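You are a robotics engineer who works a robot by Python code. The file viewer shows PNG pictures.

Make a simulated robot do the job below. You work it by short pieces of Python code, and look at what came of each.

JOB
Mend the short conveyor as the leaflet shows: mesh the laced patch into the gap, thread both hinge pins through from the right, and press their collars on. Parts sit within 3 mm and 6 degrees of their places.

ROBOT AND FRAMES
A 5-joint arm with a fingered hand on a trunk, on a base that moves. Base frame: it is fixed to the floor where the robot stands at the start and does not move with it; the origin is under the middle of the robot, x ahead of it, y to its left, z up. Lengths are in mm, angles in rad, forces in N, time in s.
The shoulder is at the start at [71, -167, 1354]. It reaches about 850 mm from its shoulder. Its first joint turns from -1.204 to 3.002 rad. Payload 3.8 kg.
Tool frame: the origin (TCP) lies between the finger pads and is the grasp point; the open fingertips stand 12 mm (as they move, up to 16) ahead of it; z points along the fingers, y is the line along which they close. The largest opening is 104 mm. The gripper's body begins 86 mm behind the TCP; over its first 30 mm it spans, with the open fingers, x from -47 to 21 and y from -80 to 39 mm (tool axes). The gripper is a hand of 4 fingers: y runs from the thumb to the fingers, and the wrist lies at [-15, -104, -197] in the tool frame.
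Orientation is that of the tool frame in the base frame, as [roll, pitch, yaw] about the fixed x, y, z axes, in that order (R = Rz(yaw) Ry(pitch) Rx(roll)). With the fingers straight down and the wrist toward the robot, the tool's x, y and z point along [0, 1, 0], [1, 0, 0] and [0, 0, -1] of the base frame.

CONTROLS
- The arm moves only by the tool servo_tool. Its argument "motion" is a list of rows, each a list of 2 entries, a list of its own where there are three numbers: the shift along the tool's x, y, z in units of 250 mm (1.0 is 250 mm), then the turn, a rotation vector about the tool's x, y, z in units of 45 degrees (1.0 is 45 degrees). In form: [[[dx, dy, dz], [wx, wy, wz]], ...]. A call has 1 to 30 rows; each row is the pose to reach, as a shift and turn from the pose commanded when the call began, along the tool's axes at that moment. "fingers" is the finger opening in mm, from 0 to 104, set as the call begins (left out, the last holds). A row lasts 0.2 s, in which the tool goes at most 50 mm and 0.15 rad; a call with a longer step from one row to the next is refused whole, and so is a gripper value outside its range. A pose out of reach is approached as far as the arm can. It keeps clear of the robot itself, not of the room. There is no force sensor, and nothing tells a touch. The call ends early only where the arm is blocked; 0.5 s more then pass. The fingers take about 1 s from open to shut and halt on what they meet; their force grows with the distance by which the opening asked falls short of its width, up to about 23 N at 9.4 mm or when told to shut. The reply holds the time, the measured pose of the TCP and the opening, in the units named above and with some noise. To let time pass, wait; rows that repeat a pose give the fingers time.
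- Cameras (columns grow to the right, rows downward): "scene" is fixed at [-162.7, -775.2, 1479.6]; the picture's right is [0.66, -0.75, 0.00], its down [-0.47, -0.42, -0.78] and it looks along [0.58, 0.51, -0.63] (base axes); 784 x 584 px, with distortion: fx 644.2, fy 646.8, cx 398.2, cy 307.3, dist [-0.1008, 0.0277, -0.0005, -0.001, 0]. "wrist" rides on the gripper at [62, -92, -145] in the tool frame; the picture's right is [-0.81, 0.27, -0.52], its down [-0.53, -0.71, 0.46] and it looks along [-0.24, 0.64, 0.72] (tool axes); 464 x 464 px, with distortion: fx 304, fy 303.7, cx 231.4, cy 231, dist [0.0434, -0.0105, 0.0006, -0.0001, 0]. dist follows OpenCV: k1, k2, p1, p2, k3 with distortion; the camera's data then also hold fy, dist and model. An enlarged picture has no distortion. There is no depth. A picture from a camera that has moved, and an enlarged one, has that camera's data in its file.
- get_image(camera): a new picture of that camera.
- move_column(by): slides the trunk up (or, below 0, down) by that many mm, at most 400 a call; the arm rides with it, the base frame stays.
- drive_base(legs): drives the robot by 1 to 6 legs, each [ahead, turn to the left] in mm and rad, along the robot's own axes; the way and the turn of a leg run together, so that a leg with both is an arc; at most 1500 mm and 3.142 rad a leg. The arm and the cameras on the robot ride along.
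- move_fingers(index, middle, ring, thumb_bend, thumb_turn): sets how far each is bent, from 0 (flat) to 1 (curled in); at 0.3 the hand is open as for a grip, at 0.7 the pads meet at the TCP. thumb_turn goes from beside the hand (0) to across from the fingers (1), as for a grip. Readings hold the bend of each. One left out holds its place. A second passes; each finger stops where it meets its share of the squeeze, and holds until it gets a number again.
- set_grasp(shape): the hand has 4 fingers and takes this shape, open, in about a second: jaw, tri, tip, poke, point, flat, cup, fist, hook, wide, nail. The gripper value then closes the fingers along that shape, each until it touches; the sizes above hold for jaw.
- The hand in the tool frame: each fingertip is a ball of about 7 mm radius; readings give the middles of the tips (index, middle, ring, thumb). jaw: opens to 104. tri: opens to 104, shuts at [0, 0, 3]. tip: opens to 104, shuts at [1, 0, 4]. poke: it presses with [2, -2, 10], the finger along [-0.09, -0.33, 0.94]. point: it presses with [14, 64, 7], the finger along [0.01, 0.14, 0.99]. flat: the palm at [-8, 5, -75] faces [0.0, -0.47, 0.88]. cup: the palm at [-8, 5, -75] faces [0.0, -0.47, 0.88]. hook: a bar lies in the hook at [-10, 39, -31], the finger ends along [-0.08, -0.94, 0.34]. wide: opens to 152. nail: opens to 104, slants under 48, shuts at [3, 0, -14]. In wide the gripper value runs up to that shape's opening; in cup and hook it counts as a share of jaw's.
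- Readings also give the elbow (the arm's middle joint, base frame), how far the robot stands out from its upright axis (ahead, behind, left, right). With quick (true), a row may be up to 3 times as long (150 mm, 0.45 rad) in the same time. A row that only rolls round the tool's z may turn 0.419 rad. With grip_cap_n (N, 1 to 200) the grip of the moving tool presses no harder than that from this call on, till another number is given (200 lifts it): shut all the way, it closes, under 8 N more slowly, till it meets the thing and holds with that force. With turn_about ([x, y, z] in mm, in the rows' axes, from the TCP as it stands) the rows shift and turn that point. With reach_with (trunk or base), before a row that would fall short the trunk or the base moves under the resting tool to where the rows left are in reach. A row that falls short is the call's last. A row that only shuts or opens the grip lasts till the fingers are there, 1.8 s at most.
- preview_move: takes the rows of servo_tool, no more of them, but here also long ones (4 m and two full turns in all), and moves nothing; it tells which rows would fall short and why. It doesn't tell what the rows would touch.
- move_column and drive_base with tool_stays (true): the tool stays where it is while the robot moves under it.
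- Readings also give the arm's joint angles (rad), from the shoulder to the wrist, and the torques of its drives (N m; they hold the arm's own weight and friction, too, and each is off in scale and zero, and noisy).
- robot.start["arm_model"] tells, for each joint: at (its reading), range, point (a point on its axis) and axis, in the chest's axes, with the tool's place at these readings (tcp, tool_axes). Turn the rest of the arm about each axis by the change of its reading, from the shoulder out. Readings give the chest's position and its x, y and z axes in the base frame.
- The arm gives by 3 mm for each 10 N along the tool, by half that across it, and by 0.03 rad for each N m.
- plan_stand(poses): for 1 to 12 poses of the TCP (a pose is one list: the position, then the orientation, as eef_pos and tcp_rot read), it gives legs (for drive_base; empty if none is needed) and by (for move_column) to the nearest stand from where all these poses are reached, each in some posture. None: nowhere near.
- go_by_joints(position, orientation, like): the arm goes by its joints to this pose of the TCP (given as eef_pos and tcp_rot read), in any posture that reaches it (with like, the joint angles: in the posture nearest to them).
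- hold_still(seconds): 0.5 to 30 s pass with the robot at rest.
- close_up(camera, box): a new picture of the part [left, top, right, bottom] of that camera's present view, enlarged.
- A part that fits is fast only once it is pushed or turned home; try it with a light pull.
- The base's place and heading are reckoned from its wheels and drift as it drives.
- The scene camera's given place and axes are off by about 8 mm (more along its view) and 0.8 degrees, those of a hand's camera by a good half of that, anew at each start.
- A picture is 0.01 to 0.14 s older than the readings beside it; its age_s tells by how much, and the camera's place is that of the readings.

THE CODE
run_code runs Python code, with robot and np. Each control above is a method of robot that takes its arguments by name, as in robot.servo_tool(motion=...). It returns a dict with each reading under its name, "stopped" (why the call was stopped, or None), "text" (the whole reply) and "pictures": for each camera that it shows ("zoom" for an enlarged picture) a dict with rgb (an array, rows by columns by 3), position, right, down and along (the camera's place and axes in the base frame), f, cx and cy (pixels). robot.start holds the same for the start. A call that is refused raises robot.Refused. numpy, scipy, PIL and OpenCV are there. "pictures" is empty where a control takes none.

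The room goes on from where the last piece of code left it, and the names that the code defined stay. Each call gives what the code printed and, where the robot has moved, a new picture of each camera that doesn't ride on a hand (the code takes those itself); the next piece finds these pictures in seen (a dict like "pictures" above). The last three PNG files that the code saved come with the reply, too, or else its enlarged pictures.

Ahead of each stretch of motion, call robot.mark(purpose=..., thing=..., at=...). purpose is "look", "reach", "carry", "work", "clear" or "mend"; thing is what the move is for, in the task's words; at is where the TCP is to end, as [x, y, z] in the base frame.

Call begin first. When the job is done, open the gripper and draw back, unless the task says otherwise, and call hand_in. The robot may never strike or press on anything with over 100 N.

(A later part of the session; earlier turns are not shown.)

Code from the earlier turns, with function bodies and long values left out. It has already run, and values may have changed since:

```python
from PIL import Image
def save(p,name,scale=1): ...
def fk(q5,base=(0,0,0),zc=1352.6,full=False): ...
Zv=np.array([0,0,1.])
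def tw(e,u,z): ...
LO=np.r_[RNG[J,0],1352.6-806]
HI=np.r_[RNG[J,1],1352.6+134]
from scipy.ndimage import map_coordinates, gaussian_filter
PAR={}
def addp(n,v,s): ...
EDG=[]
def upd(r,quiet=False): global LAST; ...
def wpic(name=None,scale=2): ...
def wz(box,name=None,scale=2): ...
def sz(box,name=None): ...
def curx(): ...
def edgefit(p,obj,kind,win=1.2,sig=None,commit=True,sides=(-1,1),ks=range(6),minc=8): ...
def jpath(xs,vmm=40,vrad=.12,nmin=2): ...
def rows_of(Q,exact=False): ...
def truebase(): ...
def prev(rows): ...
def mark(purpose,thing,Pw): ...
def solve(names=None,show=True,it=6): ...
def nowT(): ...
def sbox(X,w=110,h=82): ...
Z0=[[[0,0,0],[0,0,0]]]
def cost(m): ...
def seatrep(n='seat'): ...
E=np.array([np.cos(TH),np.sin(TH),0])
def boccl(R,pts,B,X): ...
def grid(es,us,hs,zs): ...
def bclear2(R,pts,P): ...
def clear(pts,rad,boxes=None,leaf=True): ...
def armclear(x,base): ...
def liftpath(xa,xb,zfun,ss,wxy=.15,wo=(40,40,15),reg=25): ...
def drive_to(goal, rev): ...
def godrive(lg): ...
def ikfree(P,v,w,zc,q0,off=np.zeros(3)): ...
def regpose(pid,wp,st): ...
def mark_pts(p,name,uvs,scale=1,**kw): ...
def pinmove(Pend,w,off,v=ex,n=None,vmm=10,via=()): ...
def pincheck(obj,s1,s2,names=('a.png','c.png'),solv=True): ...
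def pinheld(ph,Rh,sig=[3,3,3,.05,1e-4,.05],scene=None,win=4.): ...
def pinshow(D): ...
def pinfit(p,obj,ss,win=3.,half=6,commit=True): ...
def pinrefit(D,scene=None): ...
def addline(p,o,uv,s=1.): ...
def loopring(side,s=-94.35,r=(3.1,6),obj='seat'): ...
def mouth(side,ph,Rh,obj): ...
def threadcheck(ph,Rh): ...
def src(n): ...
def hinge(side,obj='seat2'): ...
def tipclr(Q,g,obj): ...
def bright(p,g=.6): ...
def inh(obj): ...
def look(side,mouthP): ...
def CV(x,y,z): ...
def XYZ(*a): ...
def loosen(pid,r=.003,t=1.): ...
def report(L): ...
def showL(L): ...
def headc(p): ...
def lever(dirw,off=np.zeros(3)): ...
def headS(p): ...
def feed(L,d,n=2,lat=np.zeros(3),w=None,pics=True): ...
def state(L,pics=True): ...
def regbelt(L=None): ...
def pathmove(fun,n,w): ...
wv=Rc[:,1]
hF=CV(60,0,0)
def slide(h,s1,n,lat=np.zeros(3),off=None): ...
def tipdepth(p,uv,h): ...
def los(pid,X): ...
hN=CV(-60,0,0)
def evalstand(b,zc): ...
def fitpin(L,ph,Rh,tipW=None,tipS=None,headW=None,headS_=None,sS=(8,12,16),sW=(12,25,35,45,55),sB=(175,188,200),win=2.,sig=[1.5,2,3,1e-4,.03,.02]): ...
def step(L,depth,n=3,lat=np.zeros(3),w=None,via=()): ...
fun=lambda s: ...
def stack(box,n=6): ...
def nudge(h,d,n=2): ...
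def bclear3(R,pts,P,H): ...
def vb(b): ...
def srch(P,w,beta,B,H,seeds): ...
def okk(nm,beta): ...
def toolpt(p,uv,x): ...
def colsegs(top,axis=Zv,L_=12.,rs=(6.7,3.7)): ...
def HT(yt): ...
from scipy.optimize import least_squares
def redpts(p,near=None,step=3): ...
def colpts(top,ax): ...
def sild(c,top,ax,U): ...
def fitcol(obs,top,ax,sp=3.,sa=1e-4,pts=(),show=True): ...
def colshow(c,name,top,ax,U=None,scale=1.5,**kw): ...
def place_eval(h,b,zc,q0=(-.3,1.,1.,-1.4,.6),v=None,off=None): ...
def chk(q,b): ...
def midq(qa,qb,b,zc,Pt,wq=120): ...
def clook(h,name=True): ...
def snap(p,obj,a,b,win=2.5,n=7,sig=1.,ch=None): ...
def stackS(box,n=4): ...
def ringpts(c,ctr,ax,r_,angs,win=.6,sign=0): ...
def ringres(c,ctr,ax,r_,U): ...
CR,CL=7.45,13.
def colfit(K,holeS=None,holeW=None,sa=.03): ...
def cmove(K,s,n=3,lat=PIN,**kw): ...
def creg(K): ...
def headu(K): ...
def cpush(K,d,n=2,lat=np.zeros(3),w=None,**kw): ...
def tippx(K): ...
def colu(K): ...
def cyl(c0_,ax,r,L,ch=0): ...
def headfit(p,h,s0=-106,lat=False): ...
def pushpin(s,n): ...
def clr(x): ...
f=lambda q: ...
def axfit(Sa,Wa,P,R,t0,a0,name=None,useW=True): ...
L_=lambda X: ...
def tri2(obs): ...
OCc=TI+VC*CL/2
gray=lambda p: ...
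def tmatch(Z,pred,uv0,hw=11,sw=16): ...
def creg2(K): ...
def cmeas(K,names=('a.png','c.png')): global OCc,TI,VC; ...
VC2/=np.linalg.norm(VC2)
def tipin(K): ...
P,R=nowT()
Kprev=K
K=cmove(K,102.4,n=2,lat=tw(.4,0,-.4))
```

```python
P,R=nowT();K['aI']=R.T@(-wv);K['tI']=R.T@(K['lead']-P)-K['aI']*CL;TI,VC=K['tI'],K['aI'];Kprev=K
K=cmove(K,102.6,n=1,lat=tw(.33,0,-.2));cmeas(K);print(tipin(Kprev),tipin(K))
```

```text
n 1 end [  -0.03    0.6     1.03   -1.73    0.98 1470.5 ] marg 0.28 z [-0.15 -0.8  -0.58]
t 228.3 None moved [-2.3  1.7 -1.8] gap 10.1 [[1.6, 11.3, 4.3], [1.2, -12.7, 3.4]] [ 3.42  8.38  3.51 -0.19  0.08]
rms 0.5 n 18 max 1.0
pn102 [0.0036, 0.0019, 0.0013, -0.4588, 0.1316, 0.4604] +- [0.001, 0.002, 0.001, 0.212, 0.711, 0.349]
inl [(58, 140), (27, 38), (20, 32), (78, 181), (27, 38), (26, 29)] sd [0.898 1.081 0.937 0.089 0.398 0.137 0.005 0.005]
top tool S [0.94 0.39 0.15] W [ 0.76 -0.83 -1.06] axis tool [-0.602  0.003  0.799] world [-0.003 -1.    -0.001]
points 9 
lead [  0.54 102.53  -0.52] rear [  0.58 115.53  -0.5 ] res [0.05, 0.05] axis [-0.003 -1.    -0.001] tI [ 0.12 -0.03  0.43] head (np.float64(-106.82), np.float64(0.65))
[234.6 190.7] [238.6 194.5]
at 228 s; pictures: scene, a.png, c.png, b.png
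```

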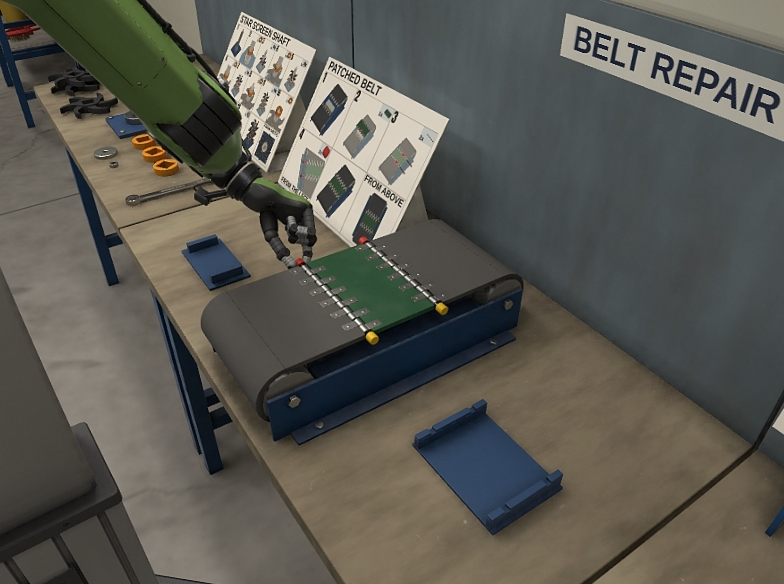

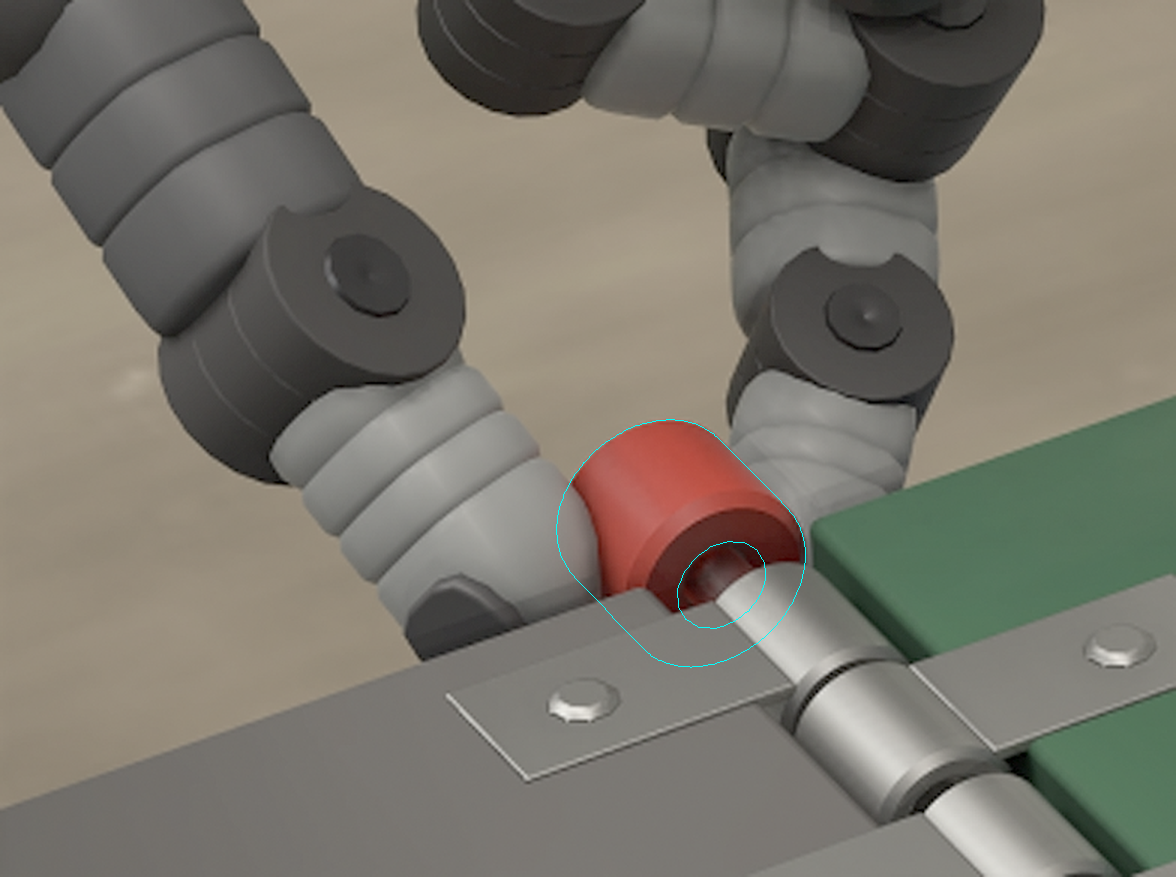

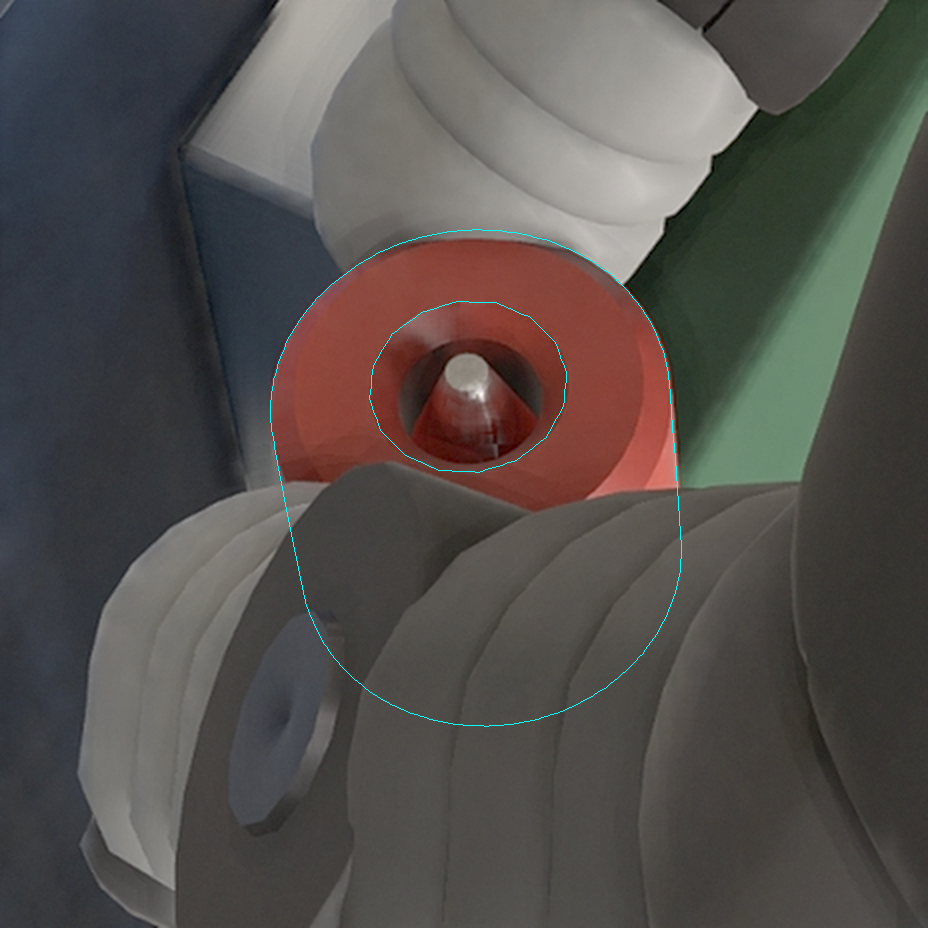

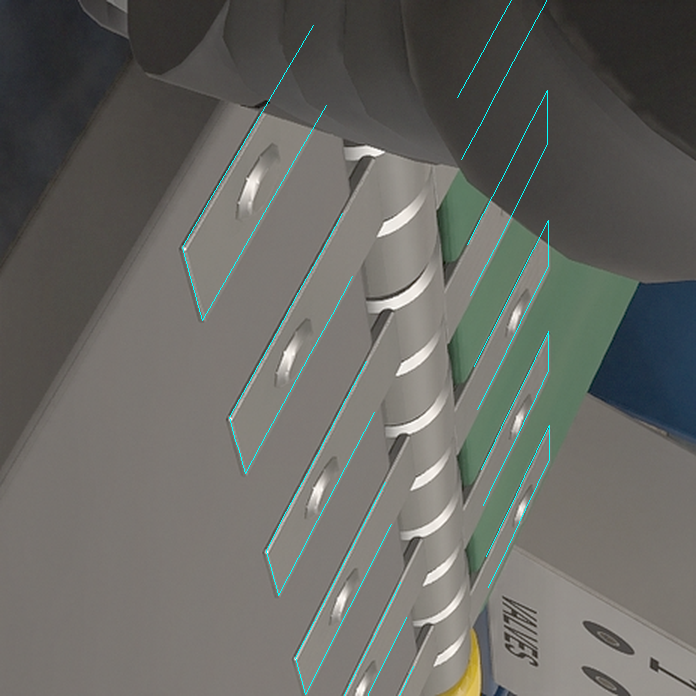

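```python
zc=curx()[5];P,R=nowT()
x1,err,_,_=ikfree(P+R@OCc+wv*22+Zv*6,VC,-wv,zc,curx(),off=OCc)
f=lambda q:np.r_[(fk(q,truebase(),zc)[0]-(hN+wv*185+Zv*66-E*10))*np.array([1,1,3]),100*(q-x1[:5])]
qe=least_squares(f,x1[:5],bounds=(LO[:5]+.2,HI[:5]-.2)).x;xe=np.r_[qe,zc]
mark('clear','second collar',fk(qe,truebase(),zc)[0])
r=upd(robot.servo_tool(motion=Z0,fingers=28))
assert r['finger_gap']>24
Q=jpath([x1,xe],vmm=22);print([clr(q) for q in Q]);rows=rows_of(Q,exact=True);print(prev(rows))
r=upd(robot.servo_tool(motion=rows))
wp=wpic();save(bright(wp),'b.png',2);Sf=sz(sbox((hN+hF)/2,200,150));save(bright(Sf),'a.png',1.5)
```

```text
t 229.8 stop None tcp(e,u,z) [404.9  16.3 887.2] rot [-2.747, 0.888, 1.642] gap 27.1 
  q [-0.031, 0.595, 0.0, 1.026, 0.0, -1.728, 0.984] chest [-140.5, -153.6, 1472.0] base [-139.3, -151.1, 1.392] 
  tips [[-0.1, 21.1, 4.6], [-8.8, -3.9, -48.7], [-24.9, -7.1, -56.0], [0.2, -21.6, 2.8]] bend [0.58, 0.94, 0.95, 0.59, 1.0] tq [2.7, 8.8, 0.19, 3.25, 0.02, -0.4, 0.05]
[([409.0, 13.0, 891.0], 176, np.float64(28.0), np.float64(14.9)), ([409.0, 25.0, 894.0], 185, np.float64(39.4), np.float64(27.2)), ([410.0, 31.0, 899.0], 191, np.float64(46.8), np.float64(33.5)), ([414.0, 40.0, 908.0], 201, np.float64(57.0), np.float64(43.3)), ([419.0, 54.0, 922.0], 212, np.float64(74.6), np.float64(60.6)), ([422.0, 72.0, 937.0], 225, np.float64(97.1), np.float64(83.1)), ([423.0, 86.0, 950.0], 235, np.float64(115.9), np.float64(101.7))]
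every row is in reach
t 231.6 stop None tcp(e,u,z) [421.5  99.5 949.6] rot [-2.702, 0.812, 1.838] gap 27.2 
  q [0.073, 0.661, 0.0, 1.162, 0.0, -1.805, 0.789] chest [-140.5, -153.3, 1472.0] base [-139.3, -151.1, 1.392] 
  tips [[-0.1, 21.1, 4.6], [-9.0, -4.2, -47.9], [-24.9, -7.1, -56.0], [0.2, -21.6, 2.8]] bend [0.58, 0.93, 0.95, 0.59, 1.0] tq [3.86, 8.91, 0.14, 4.25, 0.01, -0.35, 0.06]
at 232 s; pictures: scene, b.png, a.png
```

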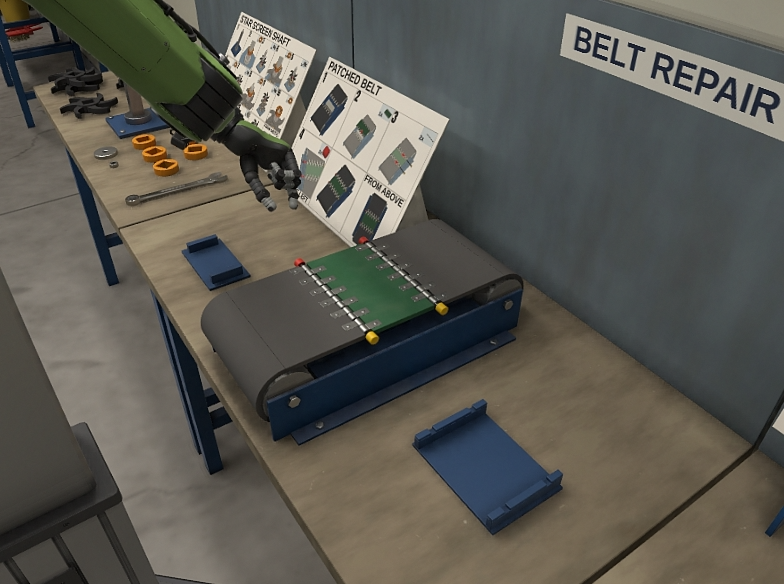

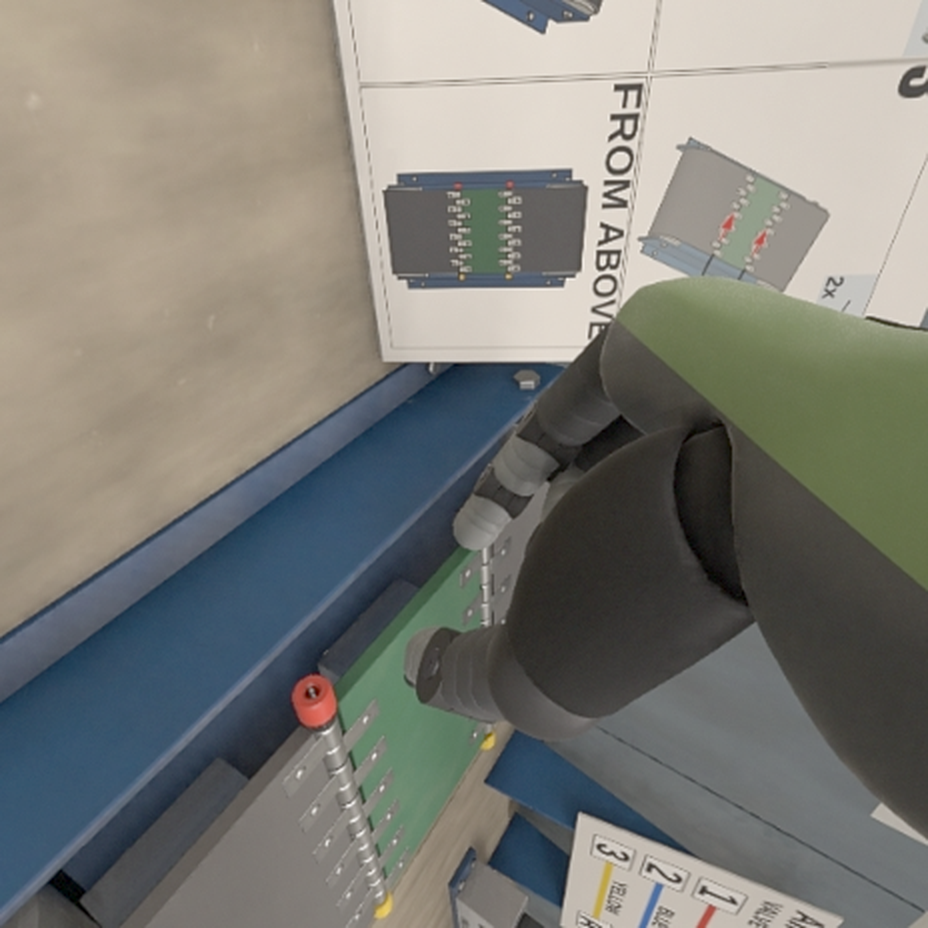

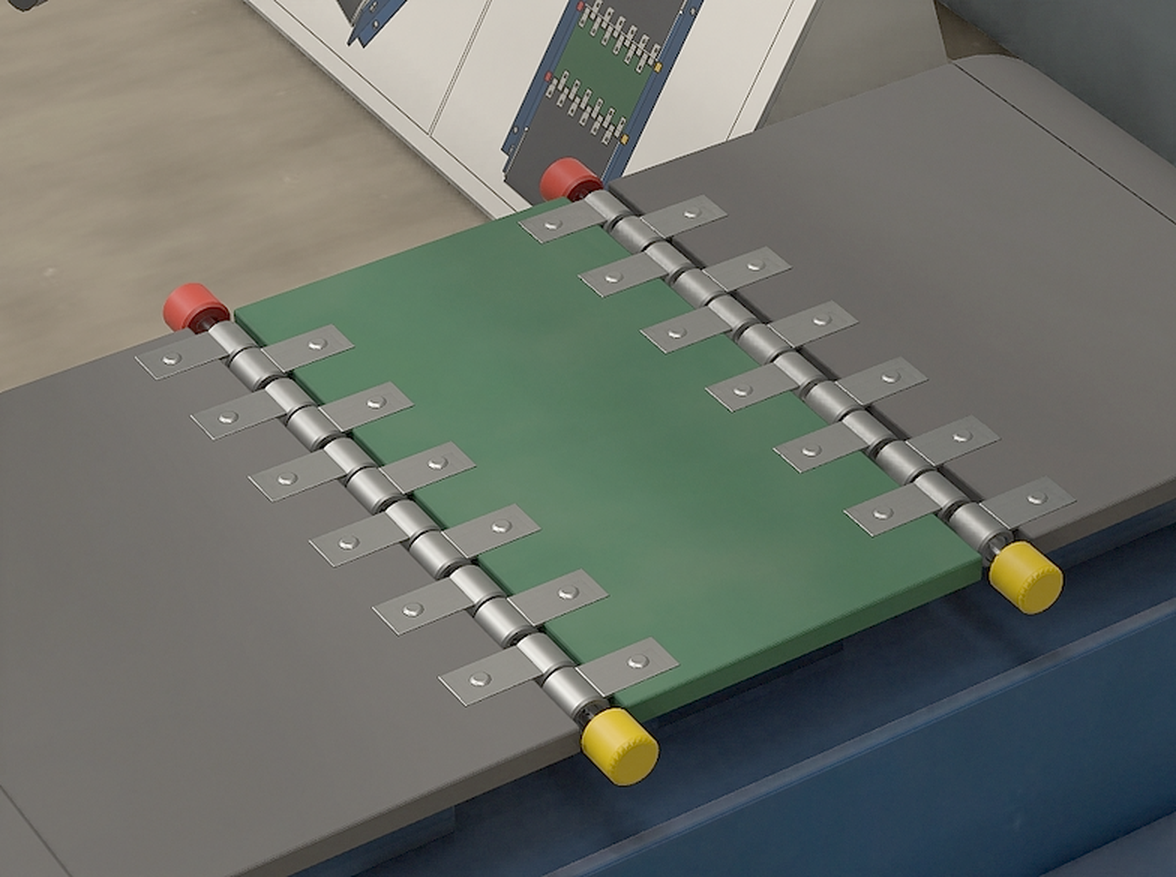

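```python
for h,n in((hN,'near'),(hF,'far')):
    Kf=dict(h=h,Sc=stackS(sbox(h+wv*110,48,36),3),Sh=sz(sbox(h-wv*104,48,36)));print(n,'collar rear',colu(Kf),'head',headu(Kf))
Zs=[sz(sbox(h+wv*s,72,54)) for h in(hN,hF) for s in(-55,0,55)];addp('seat5',PAR['seat4'],[1.5,1.5,.3,.003,.003,.01])
for w in(2,1.2):
    EDG[:]=[e for e in EDG if not any(e[0] is z for z in Zs)];m=sum(len(edgefit(z,'seat5','p',win=w,minc=4)) for z in Zs);solve(['seat5'],show=False)
print(m);seatrep('seat5')
p=robot.get_image(camera='scene')['pictures']['scene'];s0=robot.start['pictures']['scene']['rgb']
Image.fromarray(np.hstack([s0,p['rgb']]).astype(np.uint8)).save('a.png')
save(bright(wz([125,320,195,390])),'b.png',1.5);save(wz([175,65,315,165]),'c.png',2)
```

```text
near collar rear (array([115.38,  -0.53]), np.float64(0.13)) head (np.float64(-106.68), np.float64(0.46))
far collar rear (array([113.83,  -0.53]), np.float64(0.07)) head (np.float64(-108.09), np.float64(0.58))
62
patch in gap frame [-0.39  0.79 -0.2 ] [-0.01  0.02 -0.24]
at 232 s; pictures: a.png, b.png, c.png
```

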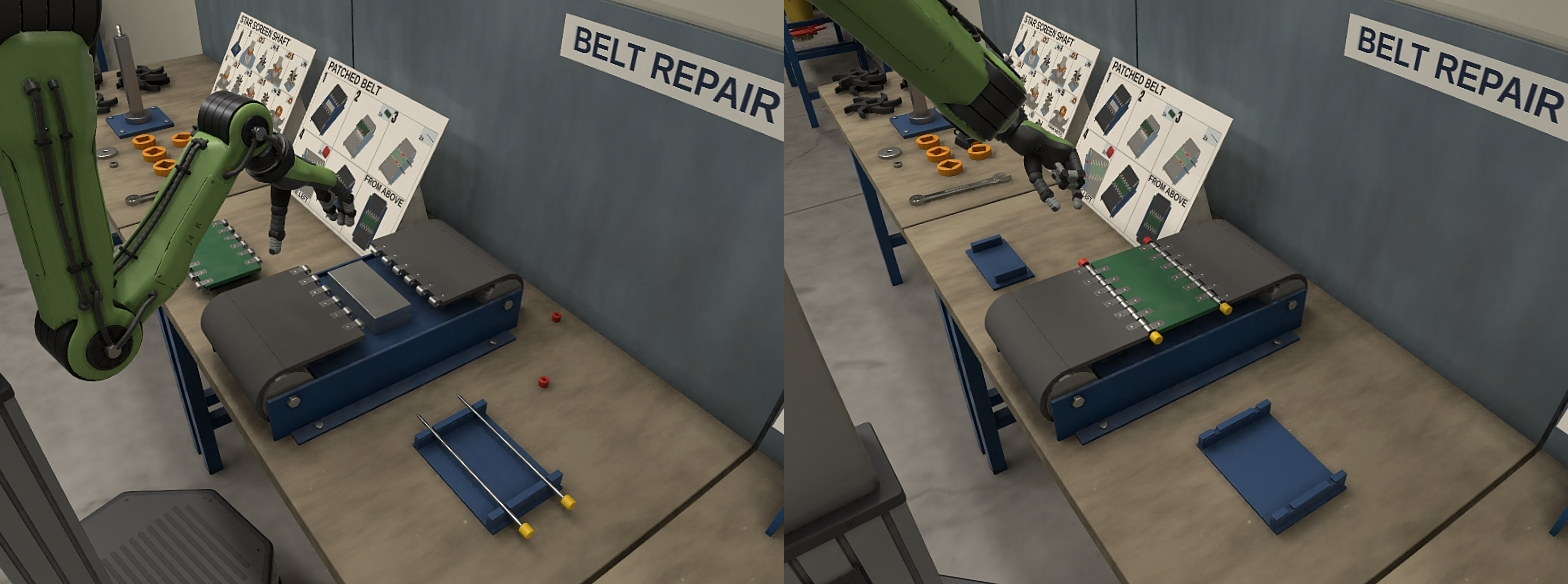

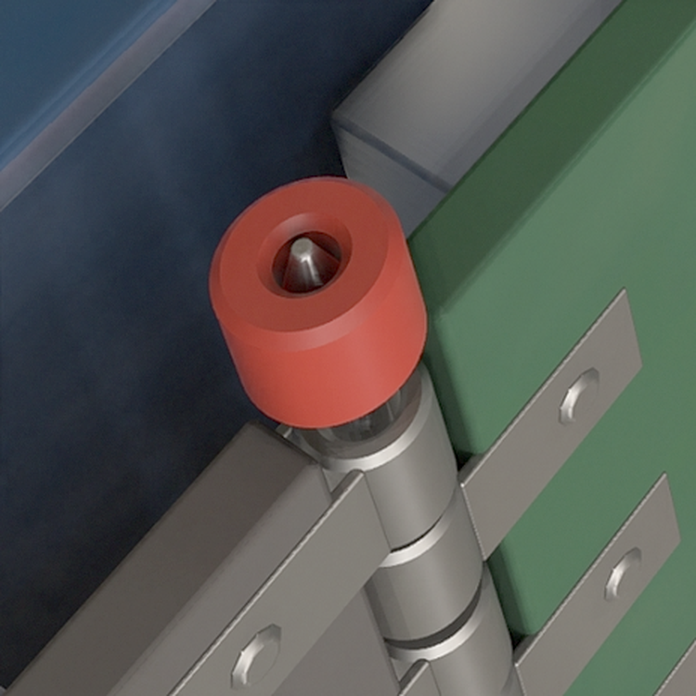

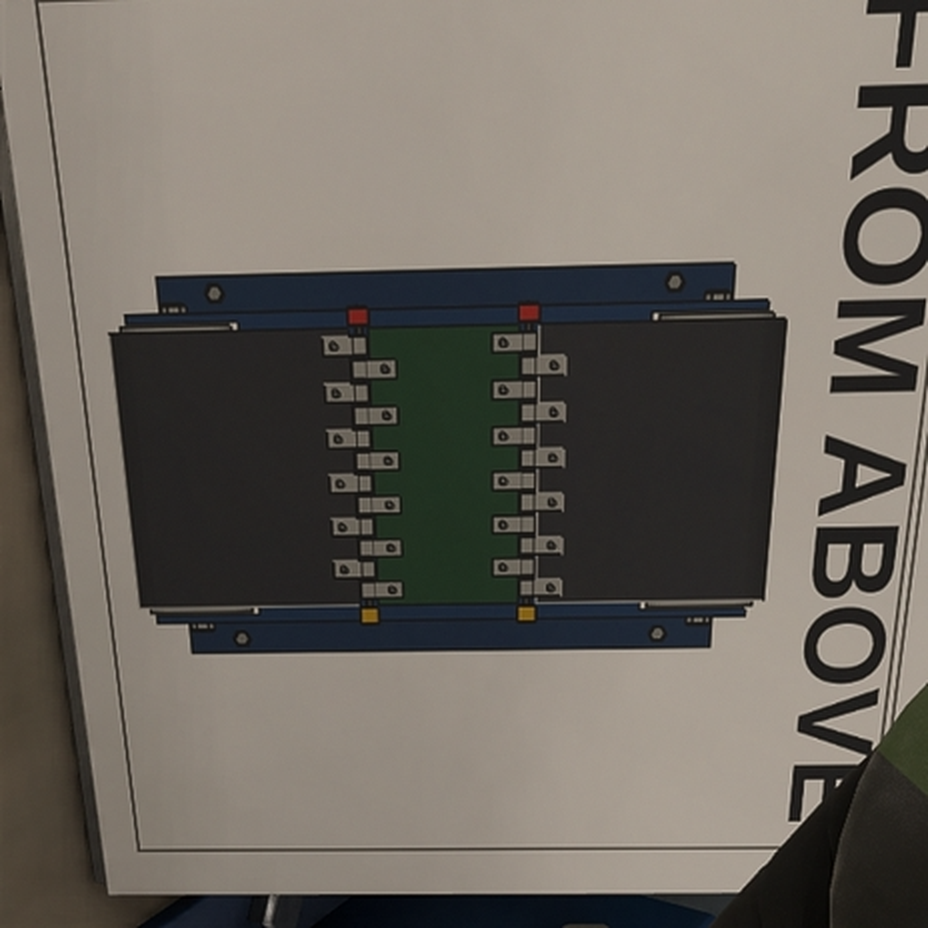

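Request:
hand_in()

```text
Handed in.
```

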